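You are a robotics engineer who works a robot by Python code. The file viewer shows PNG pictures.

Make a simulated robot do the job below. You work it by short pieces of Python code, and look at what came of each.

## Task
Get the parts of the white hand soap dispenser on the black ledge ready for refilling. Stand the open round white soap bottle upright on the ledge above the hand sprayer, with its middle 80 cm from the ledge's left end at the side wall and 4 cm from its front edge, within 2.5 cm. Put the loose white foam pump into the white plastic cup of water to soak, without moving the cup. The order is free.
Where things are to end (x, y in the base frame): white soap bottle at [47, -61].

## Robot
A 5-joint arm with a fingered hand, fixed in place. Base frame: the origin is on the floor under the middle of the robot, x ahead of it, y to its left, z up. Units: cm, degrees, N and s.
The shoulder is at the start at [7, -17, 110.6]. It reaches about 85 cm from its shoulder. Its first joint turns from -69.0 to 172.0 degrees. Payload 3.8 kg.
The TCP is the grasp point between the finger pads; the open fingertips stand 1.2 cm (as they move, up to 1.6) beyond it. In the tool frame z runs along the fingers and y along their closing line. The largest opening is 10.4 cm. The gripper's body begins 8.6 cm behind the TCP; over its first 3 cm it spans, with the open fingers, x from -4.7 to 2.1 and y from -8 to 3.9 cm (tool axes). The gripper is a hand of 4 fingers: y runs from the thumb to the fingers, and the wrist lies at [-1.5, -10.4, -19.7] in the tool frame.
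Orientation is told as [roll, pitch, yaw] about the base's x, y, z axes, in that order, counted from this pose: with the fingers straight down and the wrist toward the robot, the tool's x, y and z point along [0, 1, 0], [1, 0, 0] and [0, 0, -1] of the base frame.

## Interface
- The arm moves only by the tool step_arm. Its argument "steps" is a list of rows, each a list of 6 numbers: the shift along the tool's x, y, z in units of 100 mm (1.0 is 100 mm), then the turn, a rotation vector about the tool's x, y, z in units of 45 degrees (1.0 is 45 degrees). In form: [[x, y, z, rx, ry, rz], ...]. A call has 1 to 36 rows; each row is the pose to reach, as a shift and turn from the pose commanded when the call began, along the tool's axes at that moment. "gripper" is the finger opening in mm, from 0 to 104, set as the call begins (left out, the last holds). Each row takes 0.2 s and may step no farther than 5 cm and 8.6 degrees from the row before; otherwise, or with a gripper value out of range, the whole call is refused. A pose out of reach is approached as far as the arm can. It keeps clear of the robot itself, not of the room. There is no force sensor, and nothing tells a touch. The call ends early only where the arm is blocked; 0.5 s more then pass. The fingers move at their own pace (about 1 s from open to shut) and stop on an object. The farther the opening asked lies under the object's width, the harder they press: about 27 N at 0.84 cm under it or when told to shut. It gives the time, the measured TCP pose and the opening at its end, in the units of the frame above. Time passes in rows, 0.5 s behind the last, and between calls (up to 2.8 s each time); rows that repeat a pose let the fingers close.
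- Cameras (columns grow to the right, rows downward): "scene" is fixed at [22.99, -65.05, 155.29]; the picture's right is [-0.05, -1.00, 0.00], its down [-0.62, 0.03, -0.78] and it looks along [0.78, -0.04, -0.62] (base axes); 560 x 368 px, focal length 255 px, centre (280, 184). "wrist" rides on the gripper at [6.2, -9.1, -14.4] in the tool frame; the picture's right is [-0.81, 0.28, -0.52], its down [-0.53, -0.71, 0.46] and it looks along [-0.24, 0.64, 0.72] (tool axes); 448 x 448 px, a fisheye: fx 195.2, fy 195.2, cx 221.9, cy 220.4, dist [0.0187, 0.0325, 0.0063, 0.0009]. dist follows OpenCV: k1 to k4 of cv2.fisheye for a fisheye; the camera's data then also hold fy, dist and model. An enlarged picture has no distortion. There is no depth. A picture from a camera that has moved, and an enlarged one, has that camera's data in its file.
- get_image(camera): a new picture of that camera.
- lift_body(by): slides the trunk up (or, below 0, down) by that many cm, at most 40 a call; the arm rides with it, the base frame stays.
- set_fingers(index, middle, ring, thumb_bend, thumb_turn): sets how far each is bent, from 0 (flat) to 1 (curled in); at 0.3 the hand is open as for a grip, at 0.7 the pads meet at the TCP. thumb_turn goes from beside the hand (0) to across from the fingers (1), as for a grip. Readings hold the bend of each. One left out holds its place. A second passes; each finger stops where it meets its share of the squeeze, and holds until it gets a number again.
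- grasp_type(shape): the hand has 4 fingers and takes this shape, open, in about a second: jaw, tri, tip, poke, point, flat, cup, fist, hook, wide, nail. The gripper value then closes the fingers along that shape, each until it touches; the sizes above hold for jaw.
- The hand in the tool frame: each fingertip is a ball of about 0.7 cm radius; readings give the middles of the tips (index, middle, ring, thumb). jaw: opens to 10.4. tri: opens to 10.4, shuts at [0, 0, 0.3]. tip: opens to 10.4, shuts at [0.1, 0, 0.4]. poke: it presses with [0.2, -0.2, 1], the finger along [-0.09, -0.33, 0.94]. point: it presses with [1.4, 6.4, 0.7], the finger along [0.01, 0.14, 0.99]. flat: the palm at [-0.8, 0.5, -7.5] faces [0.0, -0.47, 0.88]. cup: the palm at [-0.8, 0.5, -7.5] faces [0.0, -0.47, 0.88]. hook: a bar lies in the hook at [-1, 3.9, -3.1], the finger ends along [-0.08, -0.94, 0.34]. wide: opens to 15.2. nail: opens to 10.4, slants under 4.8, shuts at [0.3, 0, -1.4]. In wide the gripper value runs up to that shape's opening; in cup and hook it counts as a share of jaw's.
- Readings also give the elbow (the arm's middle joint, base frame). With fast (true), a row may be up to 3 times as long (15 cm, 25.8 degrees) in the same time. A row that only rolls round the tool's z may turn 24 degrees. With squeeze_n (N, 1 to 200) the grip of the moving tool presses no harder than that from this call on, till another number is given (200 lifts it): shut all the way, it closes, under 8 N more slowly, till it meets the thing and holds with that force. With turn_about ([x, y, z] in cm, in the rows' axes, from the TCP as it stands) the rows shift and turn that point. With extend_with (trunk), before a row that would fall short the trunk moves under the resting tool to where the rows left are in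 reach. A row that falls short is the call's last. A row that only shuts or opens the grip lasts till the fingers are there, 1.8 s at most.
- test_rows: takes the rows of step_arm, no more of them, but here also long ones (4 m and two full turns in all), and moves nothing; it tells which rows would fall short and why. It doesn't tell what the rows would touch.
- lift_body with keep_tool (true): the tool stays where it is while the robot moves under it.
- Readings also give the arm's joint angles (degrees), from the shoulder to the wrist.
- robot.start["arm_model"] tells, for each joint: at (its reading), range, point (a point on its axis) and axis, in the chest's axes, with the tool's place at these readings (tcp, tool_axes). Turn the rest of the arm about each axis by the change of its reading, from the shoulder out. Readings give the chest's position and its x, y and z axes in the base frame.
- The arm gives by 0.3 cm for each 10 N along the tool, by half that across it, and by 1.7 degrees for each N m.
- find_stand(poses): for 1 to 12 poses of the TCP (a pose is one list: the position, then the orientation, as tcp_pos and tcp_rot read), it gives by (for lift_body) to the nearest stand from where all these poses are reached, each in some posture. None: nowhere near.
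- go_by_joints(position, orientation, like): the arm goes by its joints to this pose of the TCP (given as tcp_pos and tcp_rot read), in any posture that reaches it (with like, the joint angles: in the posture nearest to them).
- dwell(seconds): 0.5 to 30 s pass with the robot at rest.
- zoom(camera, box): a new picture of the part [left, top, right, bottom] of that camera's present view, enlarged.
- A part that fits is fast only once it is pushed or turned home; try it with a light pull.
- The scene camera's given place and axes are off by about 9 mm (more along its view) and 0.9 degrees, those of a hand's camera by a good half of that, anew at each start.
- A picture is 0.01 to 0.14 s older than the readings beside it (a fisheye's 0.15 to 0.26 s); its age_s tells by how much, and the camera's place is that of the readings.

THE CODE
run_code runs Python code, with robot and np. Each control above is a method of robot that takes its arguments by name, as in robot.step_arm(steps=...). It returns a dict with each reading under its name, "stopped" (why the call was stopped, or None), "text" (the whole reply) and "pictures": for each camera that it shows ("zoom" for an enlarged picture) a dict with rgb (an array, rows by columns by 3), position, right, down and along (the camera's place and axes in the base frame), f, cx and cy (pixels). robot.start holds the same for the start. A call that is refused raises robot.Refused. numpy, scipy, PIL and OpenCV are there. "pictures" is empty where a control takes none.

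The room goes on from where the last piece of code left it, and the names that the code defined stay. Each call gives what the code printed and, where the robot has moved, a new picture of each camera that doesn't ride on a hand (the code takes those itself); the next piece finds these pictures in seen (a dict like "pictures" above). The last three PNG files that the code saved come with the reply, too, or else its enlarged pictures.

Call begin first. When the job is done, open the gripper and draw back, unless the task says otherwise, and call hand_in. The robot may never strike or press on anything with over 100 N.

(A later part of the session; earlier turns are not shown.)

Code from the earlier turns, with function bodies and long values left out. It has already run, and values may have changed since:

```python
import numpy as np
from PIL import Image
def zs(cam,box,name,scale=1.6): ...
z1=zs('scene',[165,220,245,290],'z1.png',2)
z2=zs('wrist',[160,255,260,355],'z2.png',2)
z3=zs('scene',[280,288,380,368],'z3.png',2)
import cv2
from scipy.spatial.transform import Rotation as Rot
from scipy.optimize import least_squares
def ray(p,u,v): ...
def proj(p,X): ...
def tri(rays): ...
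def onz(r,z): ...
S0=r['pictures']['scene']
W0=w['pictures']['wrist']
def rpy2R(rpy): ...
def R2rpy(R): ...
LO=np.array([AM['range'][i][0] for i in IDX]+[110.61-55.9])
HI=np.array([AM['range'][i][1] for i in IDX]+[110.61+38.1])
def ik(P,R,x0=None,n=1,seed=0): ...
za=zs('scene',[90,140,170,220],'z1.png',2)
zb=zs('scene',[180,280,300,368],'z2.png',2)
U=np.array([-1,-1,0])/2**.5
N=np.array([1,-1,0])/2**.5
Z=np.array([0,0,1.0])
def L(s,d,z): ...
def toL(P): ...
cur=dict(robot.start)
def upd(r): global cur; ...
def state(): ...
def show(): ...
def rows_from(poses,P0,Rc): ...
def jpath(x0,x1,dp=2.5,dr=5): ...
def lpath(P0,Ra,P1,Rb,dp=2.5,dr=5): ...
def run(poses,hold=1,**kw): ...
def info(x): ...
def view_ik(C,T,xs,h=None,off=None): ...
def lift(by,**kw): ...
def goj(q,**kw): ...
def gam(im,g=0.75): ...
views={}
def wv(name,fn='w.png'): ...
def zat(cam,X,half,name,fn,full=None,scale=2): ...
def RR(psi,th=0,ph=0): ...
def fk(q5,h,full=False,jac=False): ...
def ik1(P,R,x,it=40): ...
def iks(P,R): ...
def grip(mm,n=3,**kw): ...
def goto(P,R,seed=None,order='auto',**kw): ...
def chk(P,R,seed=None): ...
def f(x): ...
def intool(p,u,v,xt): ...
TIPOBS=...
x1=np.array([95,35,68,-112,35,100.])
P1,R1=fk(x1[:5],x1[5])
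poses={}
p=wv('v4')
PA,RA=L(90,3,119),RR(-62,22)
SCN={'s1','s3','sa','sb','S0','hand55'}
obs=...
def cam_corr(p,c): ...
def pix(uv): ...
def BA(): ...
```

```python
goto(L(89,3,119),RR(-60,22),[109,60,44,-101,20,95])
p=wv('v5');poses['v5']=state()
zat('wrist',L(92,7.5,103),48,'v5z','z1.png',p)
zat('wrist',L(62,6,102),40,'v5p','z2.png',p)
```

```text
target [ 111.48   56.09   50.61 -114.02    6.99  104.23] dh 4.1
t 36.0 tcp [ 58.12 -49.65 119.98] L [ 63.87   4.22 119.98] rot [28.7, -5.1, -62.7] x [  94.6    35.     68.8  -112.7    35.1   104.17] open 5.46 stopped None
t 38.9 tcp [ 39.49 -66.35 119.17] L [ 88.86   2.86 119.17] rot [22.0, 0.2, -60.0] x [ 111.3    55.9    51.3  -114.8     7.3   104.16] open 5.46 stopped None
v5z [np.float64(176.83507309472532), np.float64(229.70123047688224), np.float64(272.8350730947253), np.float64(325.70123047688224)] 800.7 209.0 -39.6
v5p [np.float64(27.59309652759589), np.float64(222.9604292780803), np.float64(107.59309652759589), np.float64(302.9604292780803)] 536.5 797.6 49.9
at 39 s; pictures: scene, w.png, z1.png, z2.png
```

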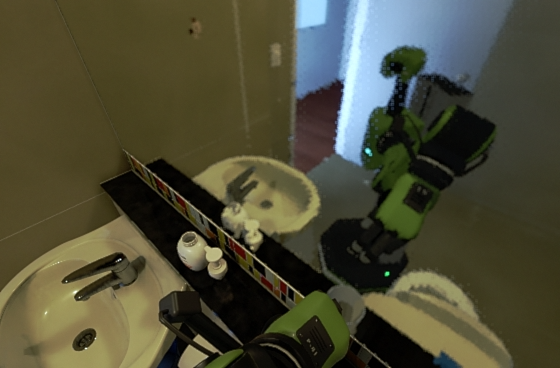

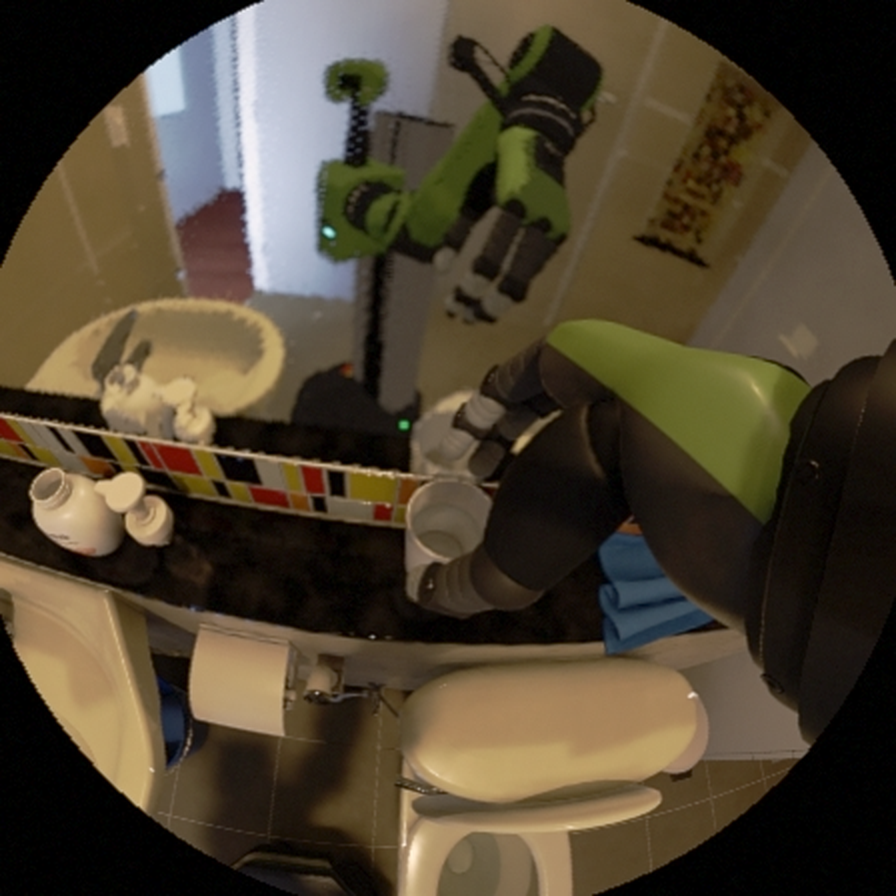

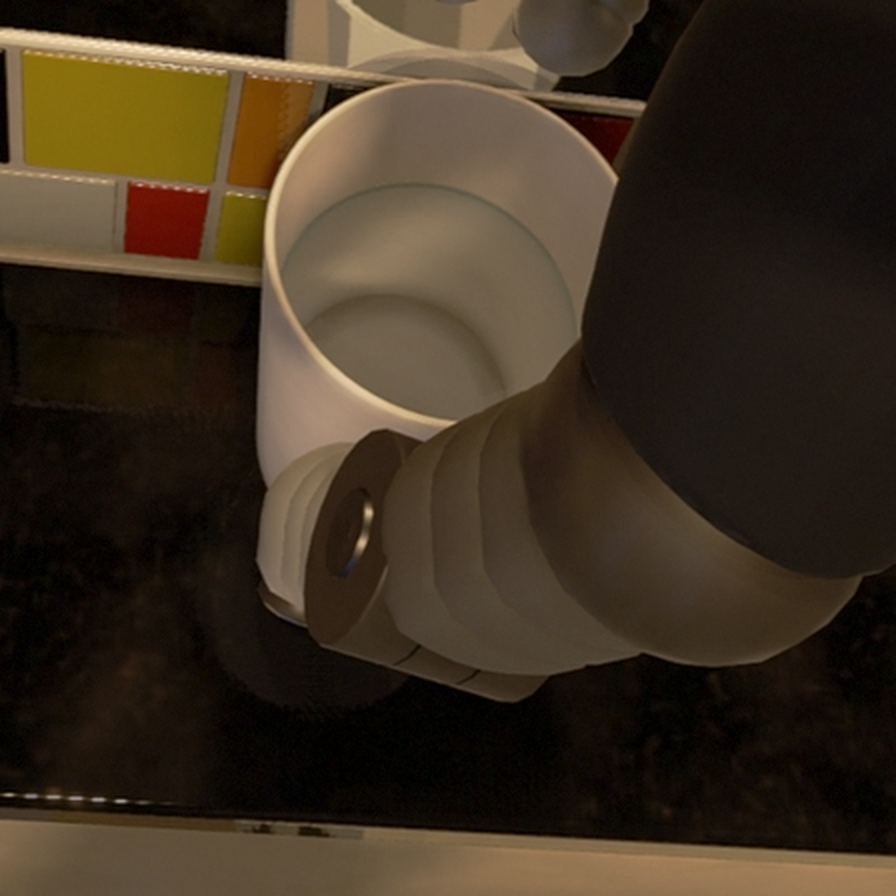

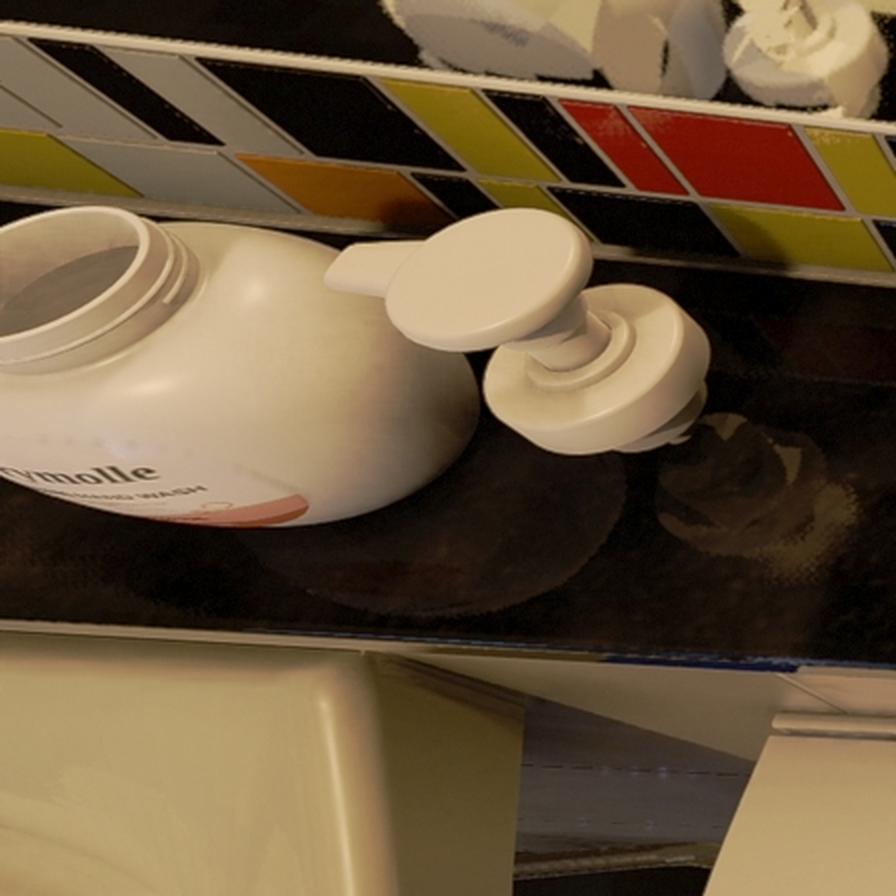

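```python
obs['or_tl']['v5p']=(236,155);obs['or_tr']['v5p']=(398,171);obs['y_tl']['v5p']=(383,80);obs['y_tr']['v5p']=(470,90);obs['y_bl']['v5p']=(475,173)
obs['r_tl']['v5p']=(628,107);obs['r_tr']['v5p']=(791,125);obs['r_br']['v5p']=(845,211);obs['r_bl']['v5p']=(699,196);obs['bk_br']['v5p']=(465,171)
obs['sr_tl']={'v5z':(129,183),'s3':(316,212),'v1c':(125,43)}
obs['sr_bl']={'v5z':(125,251),'s3':(309,277),'v1c':(168,86)}
obs['by_br']={'v5z':(214,184),'s3':(387,260),'v1c':(243,51)}
obs['by_tl']={'v5z':(23,52),'s3':(243,40),'sb':(1026,102)}
obs['o2_bl']={'v5z':(228,184),'v1c':(256,58)}
CW,CS,XP=BA()
def V(n): return cam_corr(views[n],CS if n in SCN else CW)
def fitcirc(pts,init):
    def f(a):
        c=L(*a[:3]);res=[]
        th=np.linspace(0,2*np.pi,720);C=c+a[3]*np.stack([np.cos(th),np.sin(th),0*th],1)
        for v,uvs in pts.items():
            p=V(v);q=proj(p,C);qc=proj(p,c)[0];sc=np.linalg.norm(c-p['position'])/p['f']
            for uv in uvs:
                uv=pix(uv);dd=np.linalg.norm(q-uv,axis=1);i=dd.argmin()
                t=q[(i+1)%719]-q[i-1 if i else 718];nn=np.array([t[1],-t[0]])/np.linalg.norm(t)
                res.append(nn@(uv-q[i])*sc)
        return np.array(res)
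    s=least_squares(f,init,diff_step=1e-4);print(s.x,'rms',np.sqrt(np.mean(s.fun**2)).round(3));return s.x
print('cup rim');cup=fitcirc({'v5z':[(264,240),(300,137),(430,80),(560,120),(615,178),(290,335),(400,418)],
 's3':[(281,440),(330,310),(460,255),(600,315),(678,490),(620,640),(510,686),(380,645)],
 'v1c':[(396,125),(440,79),(560,160),(660,300),(687,400),(645,445),(530,385),(430,240)]},[92,7.5,108,4])
print('bottle mouth');bm=fitcirc({'v4z':[(131,265),(160,200),(240,166),(305,190),(323,235),(290,305),(205,336),(150,315)],
 'v3z':[(511,225),(530,175),(570,160),(620,185),(638,235),(570,311),(525,280)],
 'v1z':[(341,45),(390,12),(460,35),(497,85),(450,121),(380,100)],
 's1':[(310,200),(340,150),(410,123),(465,145),(472,175),(430,232),(370,248)]},[55,6,108,2])
print('head');hd=fitcirc({'v4z':[(574,200),(600,147),(660,127),(720,152),(743,205),(590,255)],
 'v3z':[(665,550),(680,507),(735,468),(785,500),(802,560),(780,622),(735,644),(690,618)],
 'v1z':[(625,295),(650,252),(695,237),(765,268),(795,328),(765,378),(730,387),(660,355)],
 'v5p':[(385,297),(430,238),(520,208),(575,225),(592,260),(550,322),(460,351)],
 's1':[(568,380),(600,320),(675,291),(730,315),(745,360),(710,425),(640,449)]},[63.5,6.3,108,2])
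```

```text
rms 1.8843622882335147 cw [ 0.01  0.25  0.48  0.09 -0.19  0.02] cs [-0.95 -2.01  0.66 -0.72  0.45  0.33]
or_tl [ 49.83  12.63 101.25] 0.4
or_tr [ 54.14  12.67 101.16] 1.0
y_tl [ 56.73  12.72 106.09] 1.2
y_tr [ 59.01  12.66 106.2 ] 1.2
y_bl [ 56.63  12.61 101.74] 1.8
r_bl [ 62.93  12.66 101.72] 0.8
r_br [ 67.18  12.71 101.66] 2.0
r_tr [ 67.15  12.84 106.02] 1.3
r_tl [ 62.96  12.71 106.14] 0.7
bk_br [ 56.27  12.68 101.66] 1.0
tube [47.62  5.22 97.55] 1.4
apex [ 63.46   6.4  107.94] 1.5
corner [ 0.23  0.87 96.64] 0.9
drain [ 34.77 -25.98  72.6 ] 0.7
sr_tl [84.68 14.5  97.56] 16.4
sr_bl [ 85.47  11.69 100.01] 12.7
by_br [ 86.77  12.79 101.65] 1.6
by_tl [ 82.54  12.72 106.12] 0.5
o2_bl [ 87.    12.62 102.02] 1.2
cup rim
[ 91.39   8.79 107.38   3.7 ] rms 0.105
bottle mouth
[ 55.12   5.72 107.32   1.78] rms 0.05
head
[ 63.52   6.84 107.03   1.93] rms 0.107
at 39 s; pictures: none, as the robot has not moved
```

```python
obs['sr_tl']['v1c']=(187,9);obs['sr_bl']['v1c']=(125,43)
CW,CS,XP=BA()
PTS=dict(cup={'v5z':[(264,240),(300,137),(430,80),(560,120),(615,178),(290,335),(400,418)],
 's3':[(281,440),(330,310),(460,255),(600,315),(678,490),(620,640),(510,686),(380,645)],
 'v1c':[(396,125),(440,79),(560,160),(660,300),(687,400),(645,445),(530,385),(430,240)]},
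bm={'v4z':[(131,265),(160,200),(240,166),(305,190),(323,235),(290,305),(205,336),(150,315)],
 'v3z':[(511,225),(530,175),(570,160),(620,185),(638,235),(570,311),(525,280)],
 'v1z':[(341,45),(390,12),(460,35),(497,85),(450,121),(380,100)],
 's1':[(310,200),(340,150),(410,123),(465,145),(472,175),(430,232),(370,248)]},
hd={'v4z':[(574,200),(600,147),(660,127),(720,152),(743,205),(590,255)],
 'v3z':[(665,550),(680,507),(735,468),(785,500),(802,560),(780,622),(735,644),(690,618)],
 'v1z':[(625,295),(650,252),(695,237),(765,268),(795,328),(765,378),(730,387),(660,355)],
 'v5p':[(385,297),(430,238),(520,208),(575,225),(592,260),(550,322),(460,351)],
 's1':[(568,380),(600,320),(675,291),(730,315),(745,360),(710,425),(640,449)]})
cup=fitcirc(PTS['cup'],[92,7.5,108,4]);bm=fitcirc(PTS['bm'],[55,6,108,2]);hd=fitcirc(PTS['hd'],[63.5,6.3,108,2])
def T(d): 
    X,e=tri([ray(V(v),*pix(uv)) for v,uv in d.items()]);return toL(X),e
print('nozzle tip',T({'v4z':(496,211),'v3z':(677,418),'v1z':(598,214),'v5p':(333,266),'s1':(568,287)}))
print('pump foot',T({'v2z':(536,598),'v1z':(555,570),'s1':(722,617)}))
def overlay(v,circs,fn,pts=()):
    p=V(v);im=cv2.resize(gam(p['rgb']),None,fx=2,fy=2,interpolation=cv2.INTER_CUBIC)
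    th=np.linspace(0,2*np.pi,90)
    for a in circs:
        C=L(*a[:3])+a[3]*np.stack([np.cos(th),np.sin(th),0*th],1)
        cv2.polylines(im,[np.round(proj(p,C)*2*8).astype(np.int32)],False,(255,0,0),1,cv2.LINE_AA,3)
    for X in pts:
        cv2.circle(im,tuple(np.round(proj(p,X)[0]*2).astype(int).tolist()),3,(0,255,255),-1)
    if fn: Image.fromarray(im).save(fn)
    return im
pc=[hd,[hd[0],hd[1],103.2,2.3],[hd[0],hd[1],101.3,2.3],[hd[0],hd[1],96.8,0.45],bm]
overlay('v1z',pc,'o1.png');overlay('v3z',pc,'o2.png');overlay('v5p',pc,'o3.png')
```

```text
rms 0.6144207177837101 cw [-0.07  0.27  0.28  0.23 -0.08 -0.  ] cs [-0.81 -1.78  1.   -0.54  0.2   0.34]
or_tl [ 49.79  12.59 101.35] 0.2
or_tr [ 54.1   12.63 101.28] 1.2
y_tl [ 56.69  12.66 106.21] 1.5
y_tr [ 58.97  12.6  106.33] 1.4
y_bl [ 56.59  12.56 101.85] 2.0
r_bl [ 62.9   12.6  101.85] 0.7
r_br [ 67.14  12.65 101.81] 2.2
r_tr [ 67.11  12.76 106.17] 1.4
r_tl [ 62.93  12.64 106.28] 0.9
bk_br [ 56.23  12.63 101.78] 1.1
tube [47.57  5.17 97.65] 1.3
apex [ 63.4    6.25 108.19] 1.9
corner [ 0.23  0.74 96.85] 0.7
drain [ 34.73 -25.97  72.69] 0.6
sr_tl [ 84.81  12.58 101.62] 0.2
sr_bl [84.83 12.57 98.29] 0.3
by_br [ 86.71  12.66 101.91] 0.7
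by_tl [ 82.5   12.57 106.45] 0.2
o2_bl [ 86.99  12.5  102.22] 0.5
[ 91.3    8.65 107.62   3.68] rms 0.064
[ 55.07   5.68 107.37   1.79] rms 0.04
[ 63.49   6.77 107.15   1.93] rms 0.104
nozzle tip (array([ 60.14,   6.74, 106.97]), [0.03, 0.06, 0.12, 0.11, 0.05])
pump foot (array([63.6 ,  6.6 , 97.62]), [0.07, 0.06, 0.01])
at 39 s; pictures: o1.png, o2.png, o3.png
```

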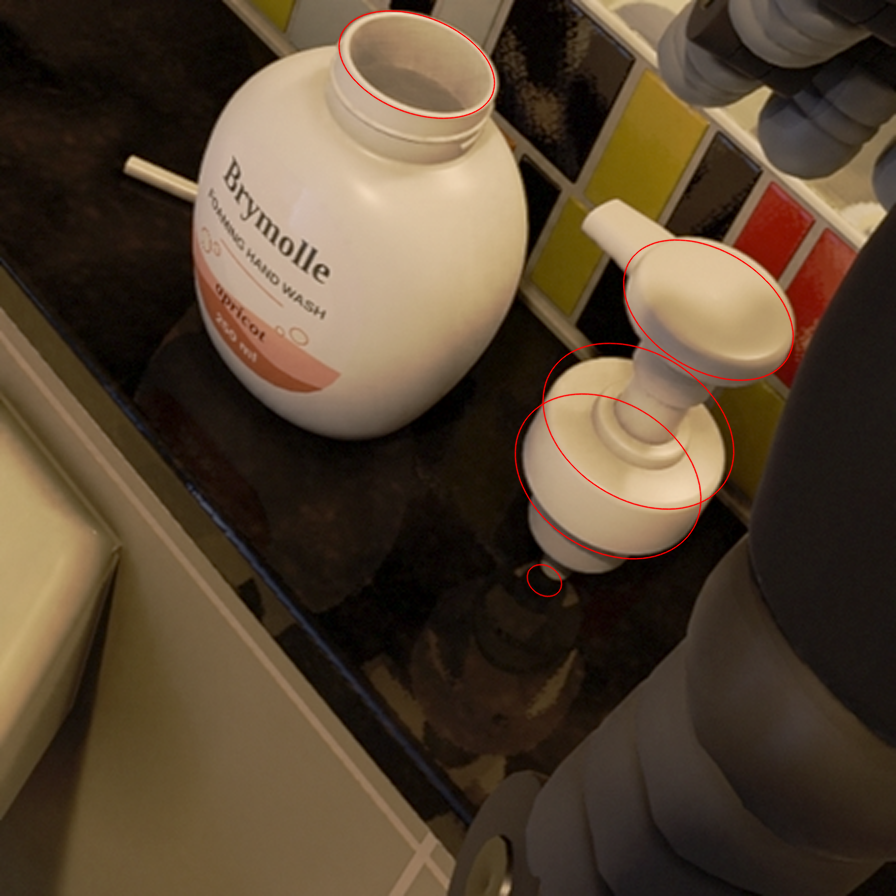

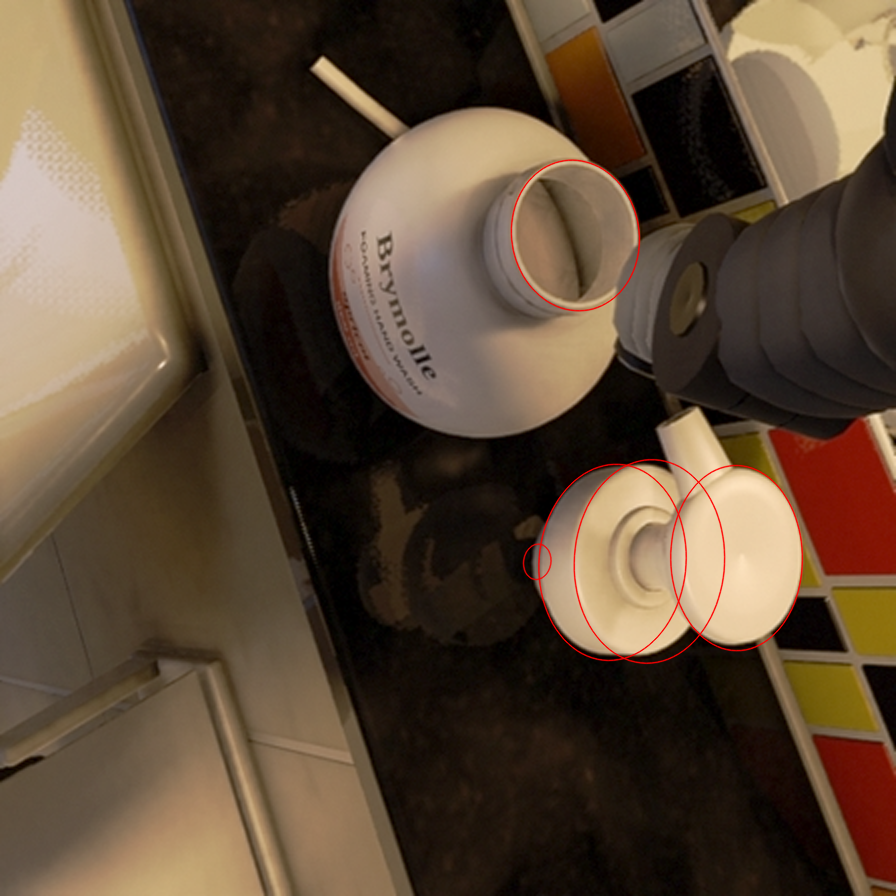

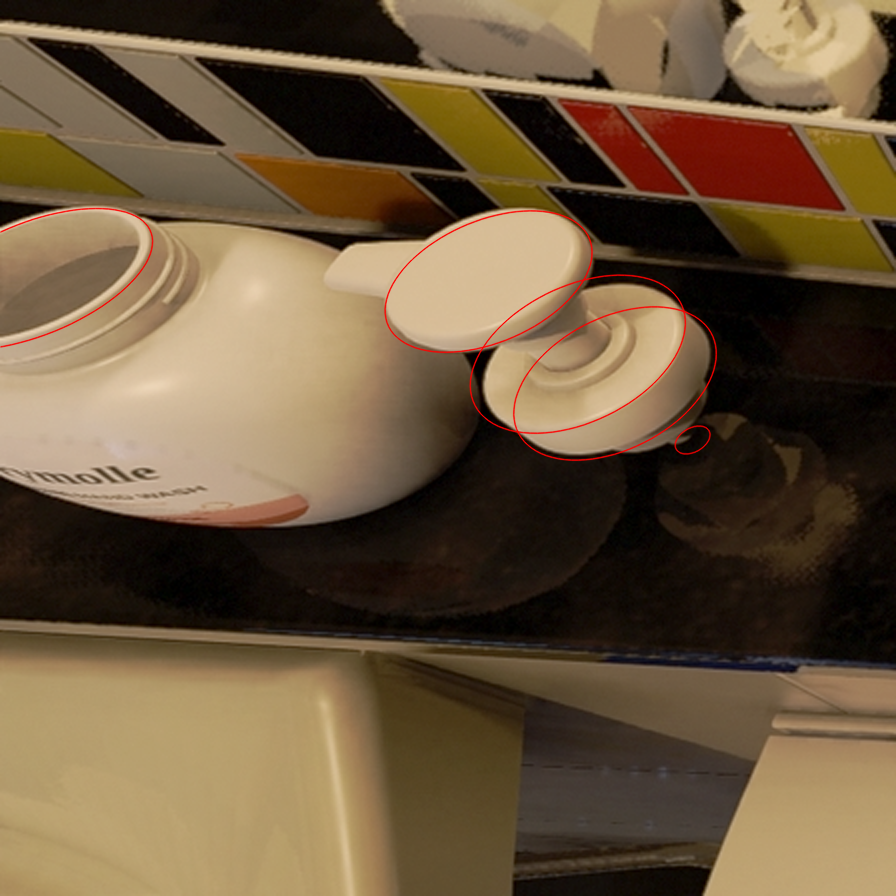

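```python
upd(robot.grasp_type(shape='tip'));grip(53)
# spheres (x,y,z,r) of the hand at about 53 mm
SPH=np.array([[0,3.4,0.4,0.75],[0,-3.4,0.3,0.8],[0.3,4.3,-1.1,1.0],[0.6,4.8,-3.5,1.2],[1,3,-7.8,1.4],[-3.4,2.8,-7.8,1.4],[-3.2,2,-3.6,1.1],[-2.8,-0.3,-3.6,1.0],[-1,2.2,-3.2,1.1],[-0.9,-0.2,-2.9,1.0],[0,-4.6,-1.6,1.1],[6.2,-9.1,-14.4,3],[-1.5,-10.4,-19.7,6]])
def clr(P,R,S=None):
    S=SPH if S is None else S
    H=toL(P+S[:,:3]@R.T);return round((H[:,1]+S[:,3]).max(),1),round((H[:,2]-S[:,3]).min(),1)
TIPM=np.array([0,0,0.34])
Rp=RR(-70,25);Pp=L(63.5,6.72,107.0)-Rp@TIPM
xp,e=ik1(Pp,Rp,[83,37,72,-110,50,98]);print(xp,e,clr(Pp,Rp))
for psi in [-80,-90,-100,-110]:
    Rc_=RR(psi,25);Pc=L(91.6,8.35,108.6)-Rc_@TIPM
    xc,e=ik1(Pc,Rc_,[96,61,57,-104,37,96]);print(psi,xc,e,clr(Pc,Rc_))
def ik5(P,up_t,x,h,tp=np.zeros(3)):
    # point tp of the tool at P, tool vector up_t vertical, trunk fixed
    def f(q):
        p,r=fk(q,h);return np.r_[p+r@tp-P,(r@up_t)[:2]*30]
    s=least_squares(f,np.clip(x[:5],LO[:5]+.01,HI[:5]-.01),bounds=(LO[:5],HI[:5]));return np.r_[s.x,h],np.linalg.norm(s.fun)
x=state()[2];print(x)
xa=xp.copy();xa[5]+=9
for k in np.linspace(0,1,7):
    xx=x+(xa-x)*k;xx[5]=max(x[5],xa[5]);p_,r_=fk(xx[:5],xx[5]);print(toL(p_),clr(p_,r_))
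```

```text
open 5.26 bend [0.49, 0.93, 0.95, 0.5, 1.0] tips [[0.0, 3.31, 0.37], [-0.83, -0.44, -4.67], [-2.57, -0.67, -5.52], [0.0, -3.37, 0.31]] None
[  83.29   36.69   69.73 -110.87   43.58  100.57] 0.0007105118689353795 (np.float64(11.8), np.float64(106.2))
-80 [  99.51   59.77   51.12 -102.96   25.82   98.78] 0.0018788164679151027 (np.float64(12.9), np.float64(107.8))
-90 [  90.34   61.03   58.6  -105.15   37.33  100.37] 0.0002544073156186575 (np.float64(12.2), np.float64(107.8))
-100 [  80.86   62.44   64.51 -107.24   49.53  102.79] 1.6459968933118814e-05 (np.float64(11.5), np.float64(107.8))
-110 [  71.3    63.64   68.75 -109.3    62.36  106.01] 0.0003247224388315121 (np.float64(10.9), np.float64(107.8))
[ 111.3    55.9    51.3  -114.8     7.3   104.16]
[ 88.77   2.74 124.46] (np.float64(8.4), np.float64(123.3))
[ 84.77   4.02 124.27] (np.float64(9.6), np.float64(123.2))
[ 80.6    5.1  123.58] (np.float64(10.5), np.float64(122.5))
[ 76.34   5.95 122.41] (np.float64(11.3), np.float64(121.3))
[ 72.05   6.52 120.78] (np.float64(11.8), np.float64(119.7))
[ 67.79   6.76 118.73] (np.float64(12.0), np.float64(117.6))
[ 63.63   6.66 116.31] (np.float64(11.8), np.float64(115.2))
at 42 s; pictures: scene
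```

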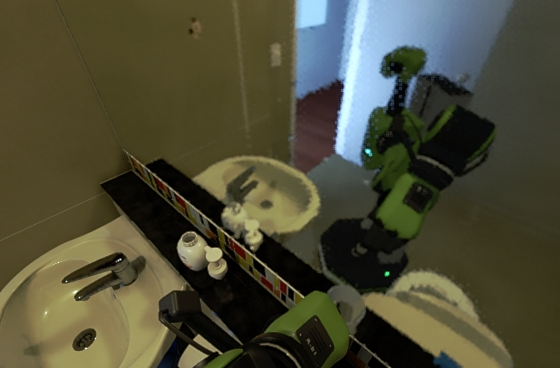

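```python
print('virtual head',T({'s1':(1050,62),'w0z':(845,405),'v4':(427,432),'v5':(181,390)}))
print('virtual cup',T({'s3':(702,152),'W0':(583,795),'v3':(590,795)}))
Rp=RR(-76,28);Pp=L(63.5,6.72,107.0)-Rp@TIPM
xp,e=ik1(Pp,Rp,[83,37,72,-110,50,98]);print(xp,e,clr(Pp,Rp))
UPT=Rp.T@Z
x=state()[2]
P0,R0_,_=state()
path=[];xx=x.copy()
way=[toL(P0),np.array([76,3.8,118]),np.array([63.5,5.3,116])]
xw=[x]
for wpt in way[1:]:
    xx,e=ik5(L(*wpt),UPT,xx,107.5,TIPM);print(xx,e);xw.append(xx)
```

```text
virtual head (array([ 63.48,  18.59, 107.24]), [0.26, 0.16, 0.13, 0.26])
virtual cup (array([ 91.38,  16.73, 106.49]), [0.34, 0.16, 0.24])
[  78.08   37.44   75.41 -111.2    51.66  102.2 ] 0.0003604827718454904 (np.float64(11.4), np.float64(106.2))
[  87.88   47.82   72.01 -115.     42.8   107.5 ] 2.2255925433393697
[  84.12   36.58   73.67 -113.91   46.4   107.5 ] 1.8813432827274858e-12
at 42 s; pictures: none, as the robot has not moved
```

```python
xa,e=ik1(Pp+9*Z-1.0*N,Rp,xp);print(xa,e)
x=state()[2]
for k in np.linspace(0,1,7):
    xx=x+(xa-x)*k;xx[5]=max(x[5],xa[5]);p_,r_=fk(xx[:5],xx[5]);print(toL(p_),clr(p_,r_))
goto(Pp+9*Z-1.0*N,Rp,xa)
def lin(P,R,dp=1.0,dr=3,**kw):
    P0,Ra,_=state();return run(lpath(P0,Ra,P,R,dp,dr),**kw)
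lin(Pp+6*Z,Rp)
p=wv('p1')
zat('wrist',L(63.5,6.7,109),45,'p1z','z1.png',p)
def tipsW():
    P,R,_=state();return P+np.array(cur['fingertips'])@R.T
print(toL(tipsW()))
overlay('p1z',[hd,[63.5,6.72,101.3,2.15]],'z1.png',tipsW()[[0,3]]);
```

```text
[  77.95   37.39   77.77 -113.47   51.76  110.73] 9.168554966175088e-05
[ 88.77   2.74 125.62] (np.float64(8.4), np.float64(124.5))
[ 84.76   3.93 125.41] (np.float64(9.4), np.float64(124.3))
[ 80.55   4.91 124.62] (np.float64(10.2), np.float64(123.5))
[ 76.24   5.63 123.28] (np.float64(10.8), np.float64(122.1))
[ 71.93   6.02 121.41] (np.float64(11.0), np.float64(120.3))
[ 67.7    6.04 119.06] (np.float64(10.9), np.float64(117.9))
[ 63.64   5.64 116.3 ] (np.float64(10.4), np.float64(115.2))
target [  77.95   37.39   77.77 -113.47   51.76  110.73] dh 6.6
t 43.1 tcp [ 39.6  -66.39 125.54] L [ 88.81   2.96 125.54] rot [21.8, 0.4, -60.1] x [ 111.3    56.     51.3  -114.8     7.2   110.68] open 5.26 stopped None
t 46.1 tcp [ 59.16 -50.36 116.31] L [ 63.64   5.46 116.31] rot [28.1, -0.3, -76.1] x [  77.5    37.4    78.9  -114.     52.    110.69] open 5.26 stopped None
t 47.0 tcp [ 59.6  -50.43 115.67] L [ 63.38   5.82 115.67] rot [27.7, -0.3, -76.2] x [  76.7    37.4    78.7  -113.2    52.3   110.69] open 5.26 stopped None
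p1z [np.float64(171.18724217902118), np.float64(231.87153628985857), np.float64(261.18724217902115), np.float64(321.87153628985857)] 859.3 253.8 -51.5
[[ 64.95   8.74 115.36]
 [ 65.63   3.92 119.42]
 [ 67.16   2.72 119.36]
 [ 61.51   3.01 115.38]]
at 47 s; pictures: scene, w.png, z1.png
```

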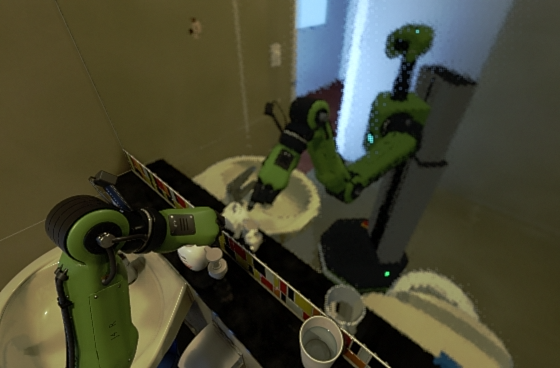

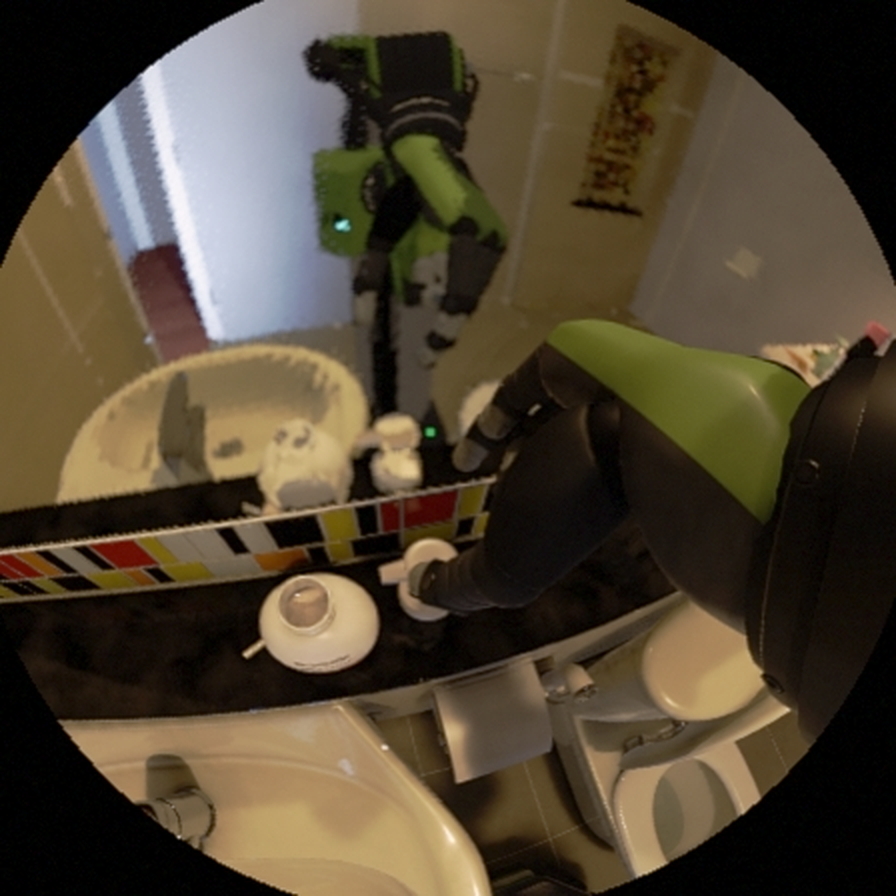

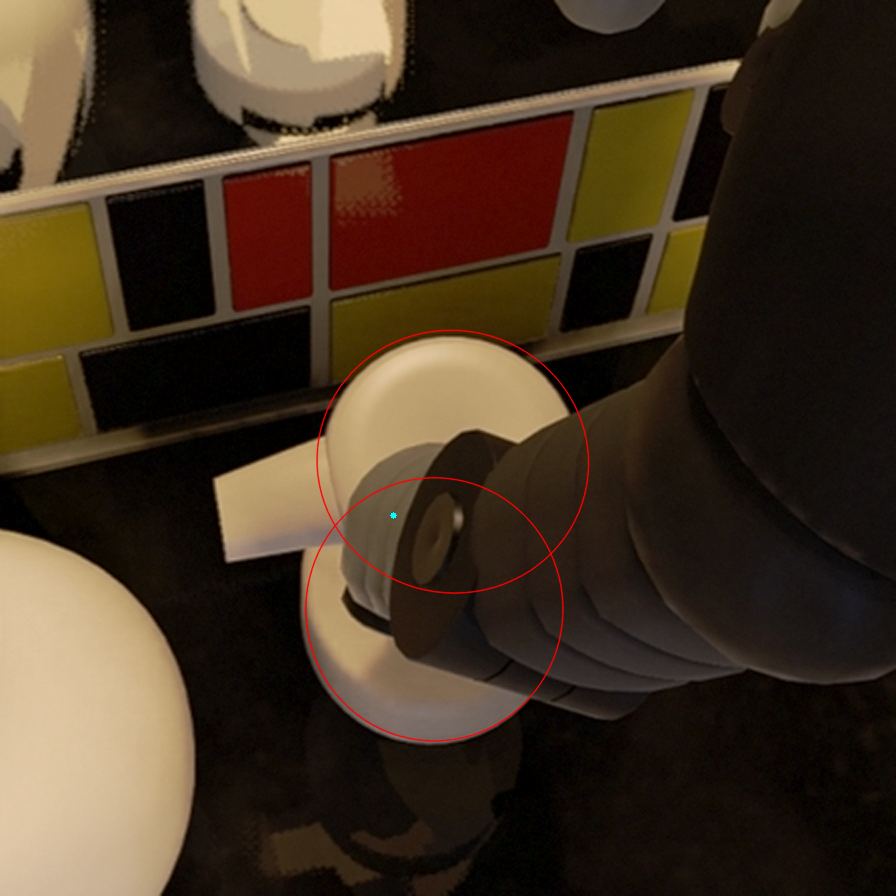

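```python
def align(P,R,**kw):
    # same x,y and orientation at the present trunk height; returns the lift left to do
    Pm,Rm,x=state();Pf,_=fk(x[:5],x[5])
    x1,e=ik1(P-(Pm-Pf)*0,R,x);assert e<0.1,(x1,e)
    dh=x1[5]-x[5]
    r=lin(P-dh*Z,R,**kw)
    Pm,Rm,x=state();print('err xy',toL(Pm)[:2]-toL(P)[:2],'ang',Rot.from_matrix(Rm@R.T).as_rotvec(degrees=True),'dz left',P[2]-Pm[2])
    return P[2]-Pm[2]
dz=align(Pp,Rp)
lift(dz+3.0)
p=wv('p2')
zat('wrist',L(63.5,6.7,108.5),48,'p2z','z1.png',p)
print(toL(tipsW()))
overlay('p2z',[[63.5,6.72,107.15,1.85]],'z1.png',tipsW()[[0,3]]);
zat('scene',L(63.5,6.7,107),25,'p2s','z2.png',cam_corr(S0,CS))
overlay('p2s',[],None);SCN.add('p2s');overlay('p2s',[[63.5,6.72,107.15,1.85]],'z2.png',tipsW()[[0,3]]);
```

```text
t 47.8 tcp [ 60.04 -51.24 115.89] L [ 63.64   6.7  115.89] rot [28.1, -0.3, -76.0] x [  77.9    37.5    75.9  -111.3    51.6   110.68] open 5.26 stopped None
err xy [0.   0.07] ang [-0.27 -0.17  0.  ] dz left -8.589797818427968
t 49.0 tcp [ 59.98 -51.26 110.36] L [ 63.7    6.68 110.36] rot [28.0, 0.2, -76.2] x [  78.1    37.5    75.6  -111.5    51.8   105.16] open 5.26 stopped None
p2z [np.float64(172.8846562729242), np.float64(217.1692784842466), np.float64(268.8846562729242), np.float64(313.1692784842466)] 830.9 228.2 14.9
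[[ 65.26   9.6  110.02]
 [ 65.98   4.79 114.1 ]
 [ 67.51   3.59 114.03]
 [ 61.83   3.87 110.1 ]]
p2s [np.float64(176.17046421074102), np.float64(230.71561566323544), np.float64(252.25742073248014), np.float64(280.71561566323544)] 1878.0 765.8 -345.9
at 49 s; pictures: scene, w.png, z1.png, z2.png
```

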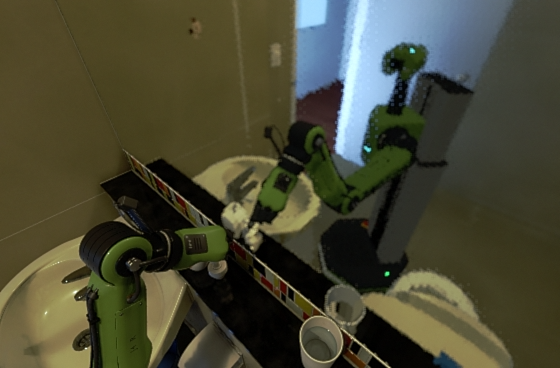

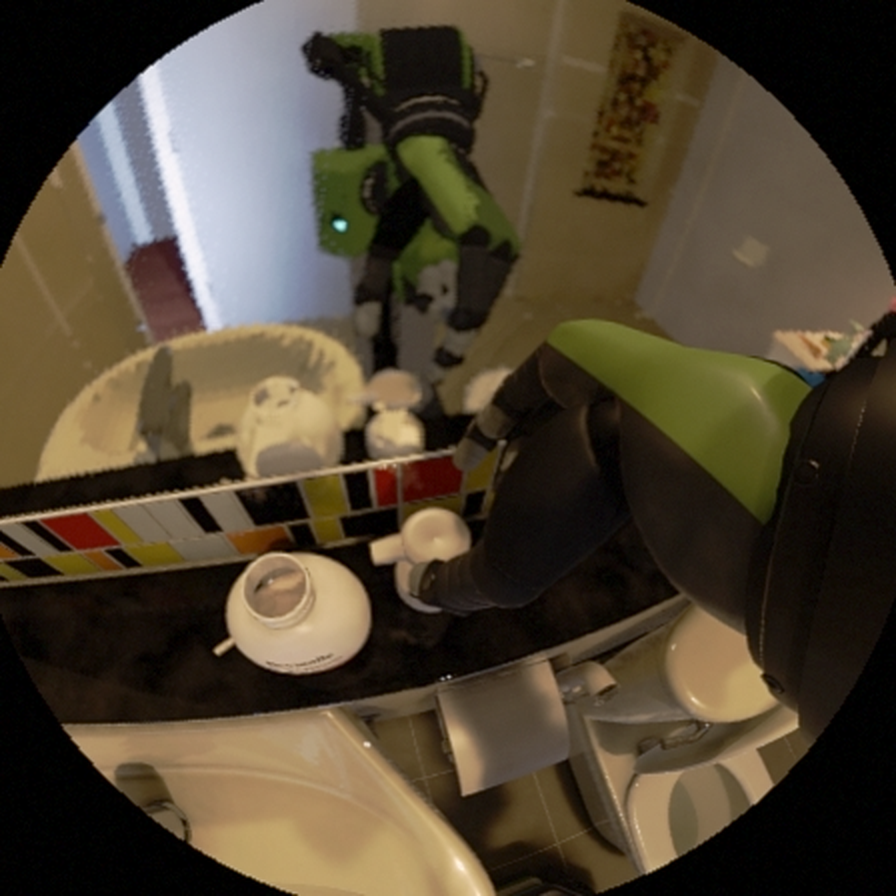

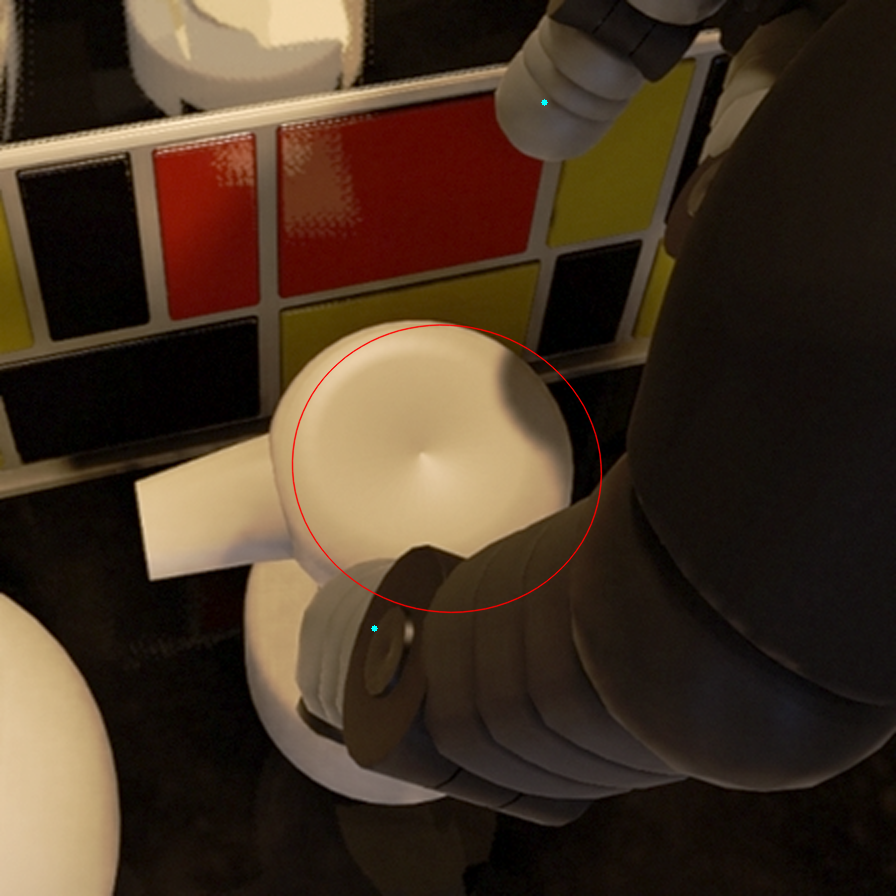

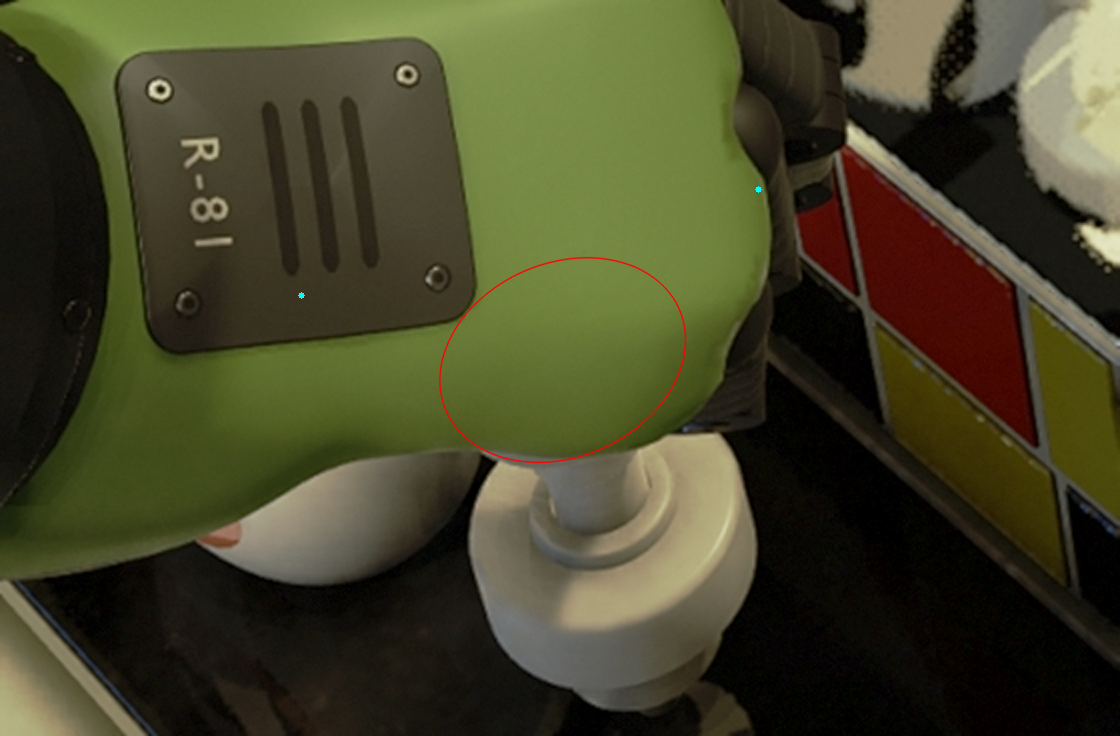

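```python
def pnp(v,pts):
    p0=V(v)
    def f(c):
        p=cam_corr(p0,c);res=[(proj(p,XP[n])[0]-pix(uv))/1.5 for n,uv in pts.items()]
        return np.r_[np.ravel(res),c[:3]/0.12,c[3:]/0.25]
    s=least_squares(f,np.zeros(6));print('pnp',s.x,np.abs(s.fun).max());return cam_corr(p0,s.x)
pp=pnp('p2z',{'r_tl':(278,126),'r_bl':(280,297),'r_br':(527,248),'y_tr':(3,174)})
for zz in [107.0,107.15,107.4]:
    print(zz,toL(onz(ray(V('p2z'),421/2,463/2),zz)),toL(onz(ray(pp,421/2,463/2),zz)))
PTS['hd2']={'p2z':[(270,450),(300,372),(400,321),(500,343),(555,400),(572,470),(315,577)]}
PTS['hd2']['p1z']=[(325,440),(355,372),(450,336),(530,362),(569,410)]
fitcirc({**PTS['hd'],**PTS['hd2']},hd)
fitcirc({k:v for k,v in {**PTS['hd'],**PTS['hd2']}.items() if k in('p1z','p2z','v4z','v5p')},hd)
```

```text
pnp [ 0.16  0.01  0.03  0.09  0.26 -0.04] 1.3214108098108506
107.0 [ 63.21   6.82 107.  ] [ 63.47   6.79 107.  ]
107.15 [ 63.18   6.75 107.15] [ 63.44   6.72 107.15]
107.4 [ 63.14   6.63 107.4 ] [ 63.39   6.61 107.4 ]
[ 63.43   6.8  107.07   1.92] rms 0.124
[ 63.39   6.83 107.04   1.91] rms 0.14
at 49 s; pictures: none, as the robot has not moved
```

```python
def truepts(v,pp,X):
    p0=V(v);B0=np.stack([p0['right'],p0['down'],p0['along']],1);B1=np.stack([pp['right'],pp['down'],pp['along']],1)
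    return pp['position']+(X-p0['position'])@B0@B1.T
tt=toL(truepts('p2z',pp,tipsW()[[0,3]]));print(tt,tt.mean(0))
```

```text
[[ 65.51   9.56 110.04]
 [ 62.06   3.84 110.09]] [ 63.79   6.7  110.06]
at 49 s; pictures: none, as the robot has not moved
```

```python
def rel(dP,n=1,**kw):
    P,R,_=state();return run([(P+np.array(dP)*k/n,R) for k in range(1,n+1)],**kw)
rel(-0.3*U)
lift(-1.6)
p=wv('p3')
zat('wrist',L(63.5,6.7,107.8),48,'p3z','z1.png',p)
print(toL(tipsW()))
overlay('p3z',[[63.45,6.72,107.15,1.85]],'z1.png',tipsW()[[0,3]]);
```

```text
t 49.5 tcp [ 60.1  -51.11 110.22] L [ 63.51   6.65 110.22] rot [28.0, 0.1, -76.0] x [  78.     37.3    75.6  -111.5    52.    105.16] open 5.26 stopped None
t 50.4 tcp [ 60.11 -51.21 108.79] L [ 63.57   6.73 108.79] rot [28.2, 0.0, -76.3] x [  77.8   37.4   75.8 -111.4   52.1  103.7] open 5.26 stopped None
p3z [np.float64(172.6717902783435), np.float64(213.18588094979793), np.float64(268.6717902783435), np.float64(309.18588094979793)] 835.6 227.9 33.0
[[ 65.14   9.65 108.46]
 [ 65.85   4.83 112.51]
 [ 67.38   3.63 112.44]
 [ 61.69   3.93 108.52]]
at 50 s; pictures: scene, w.png, z1.png
```

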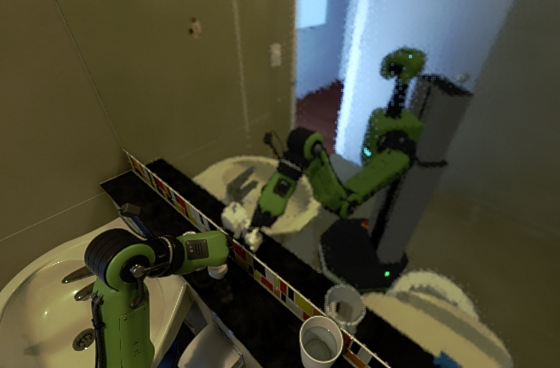

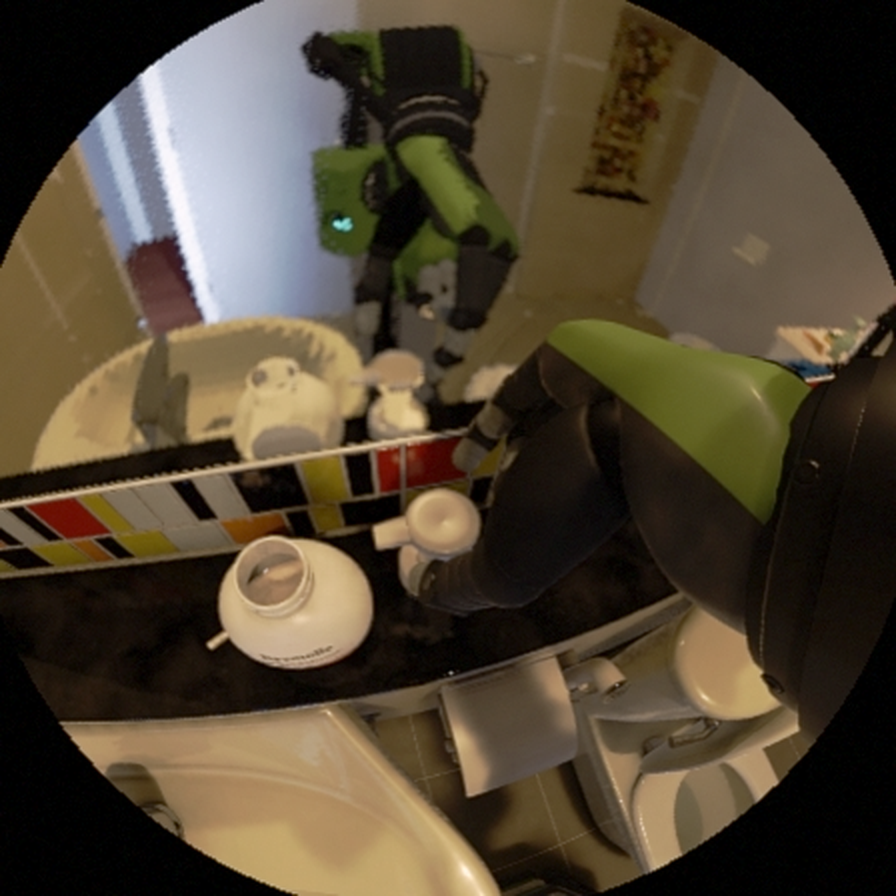

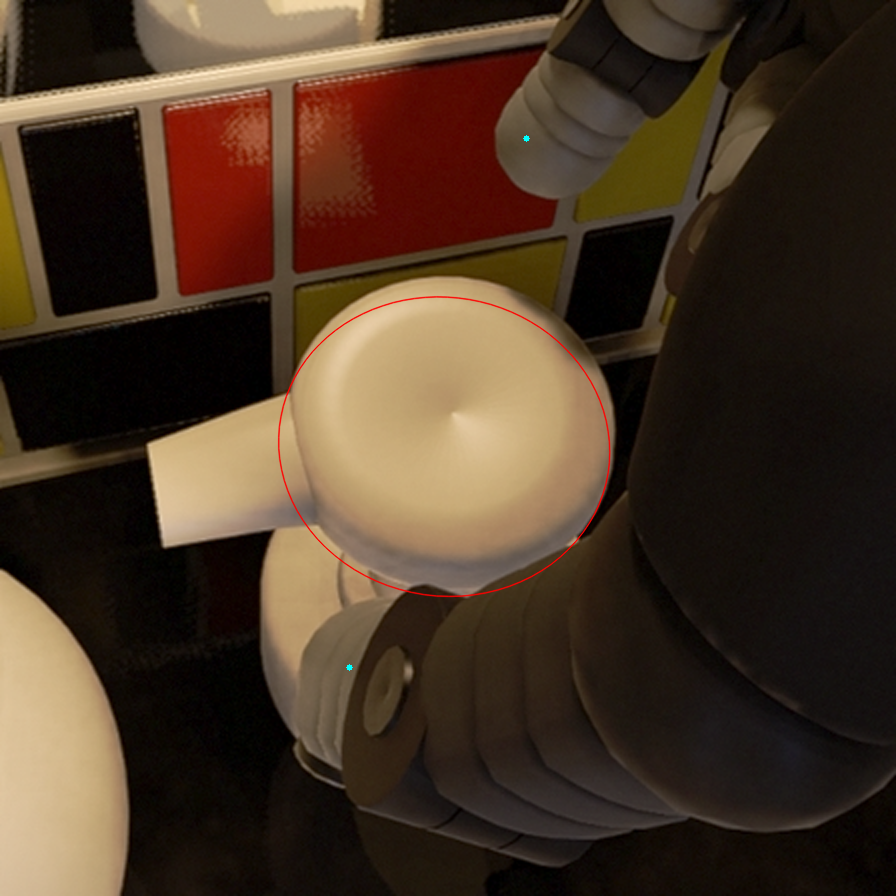

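```python
pp=pnp('p3z',{'r_tl':(294,85),'r_bl':(296,272),'r_br':(554,223)})
print(toL(pp['position']),toL(V('p3z')['position']))
lift(-1.45)
p=wv('p4')
z=robot.zoom(camera='wrist',box=[173,213,269,309])['pictures']['zoom'];views['p4z']=z
print(toL(tipsW()))
overlay('p4z',[],'z1.png',tipsW()[[0,3]]);
```

```text
pnp [-0.01  0.08  0.04 -0.11 -0.1   0.05] 0.8097382192491599
[ 60.    -1.84 123.84] [ 60.01  -1.81 123.92]
t 51.3 tcp [ 60.07 -51.08 107.18] L [ 63.51   6.61 107.18] rot [28.2, 0.0, -76.3] x [  77.8    37.4    75.8  -111.4    52.1   102.32] open 5.26 stopped None
[[ 65.08   9.53 106.85]
 [ 65.79   4.71 110.9 ]
 [ 67.32   3.51 110.83]
 [ 61.63   3.81 106.91]]
at 51 s; pictures: scene, w.png, z1.png
```

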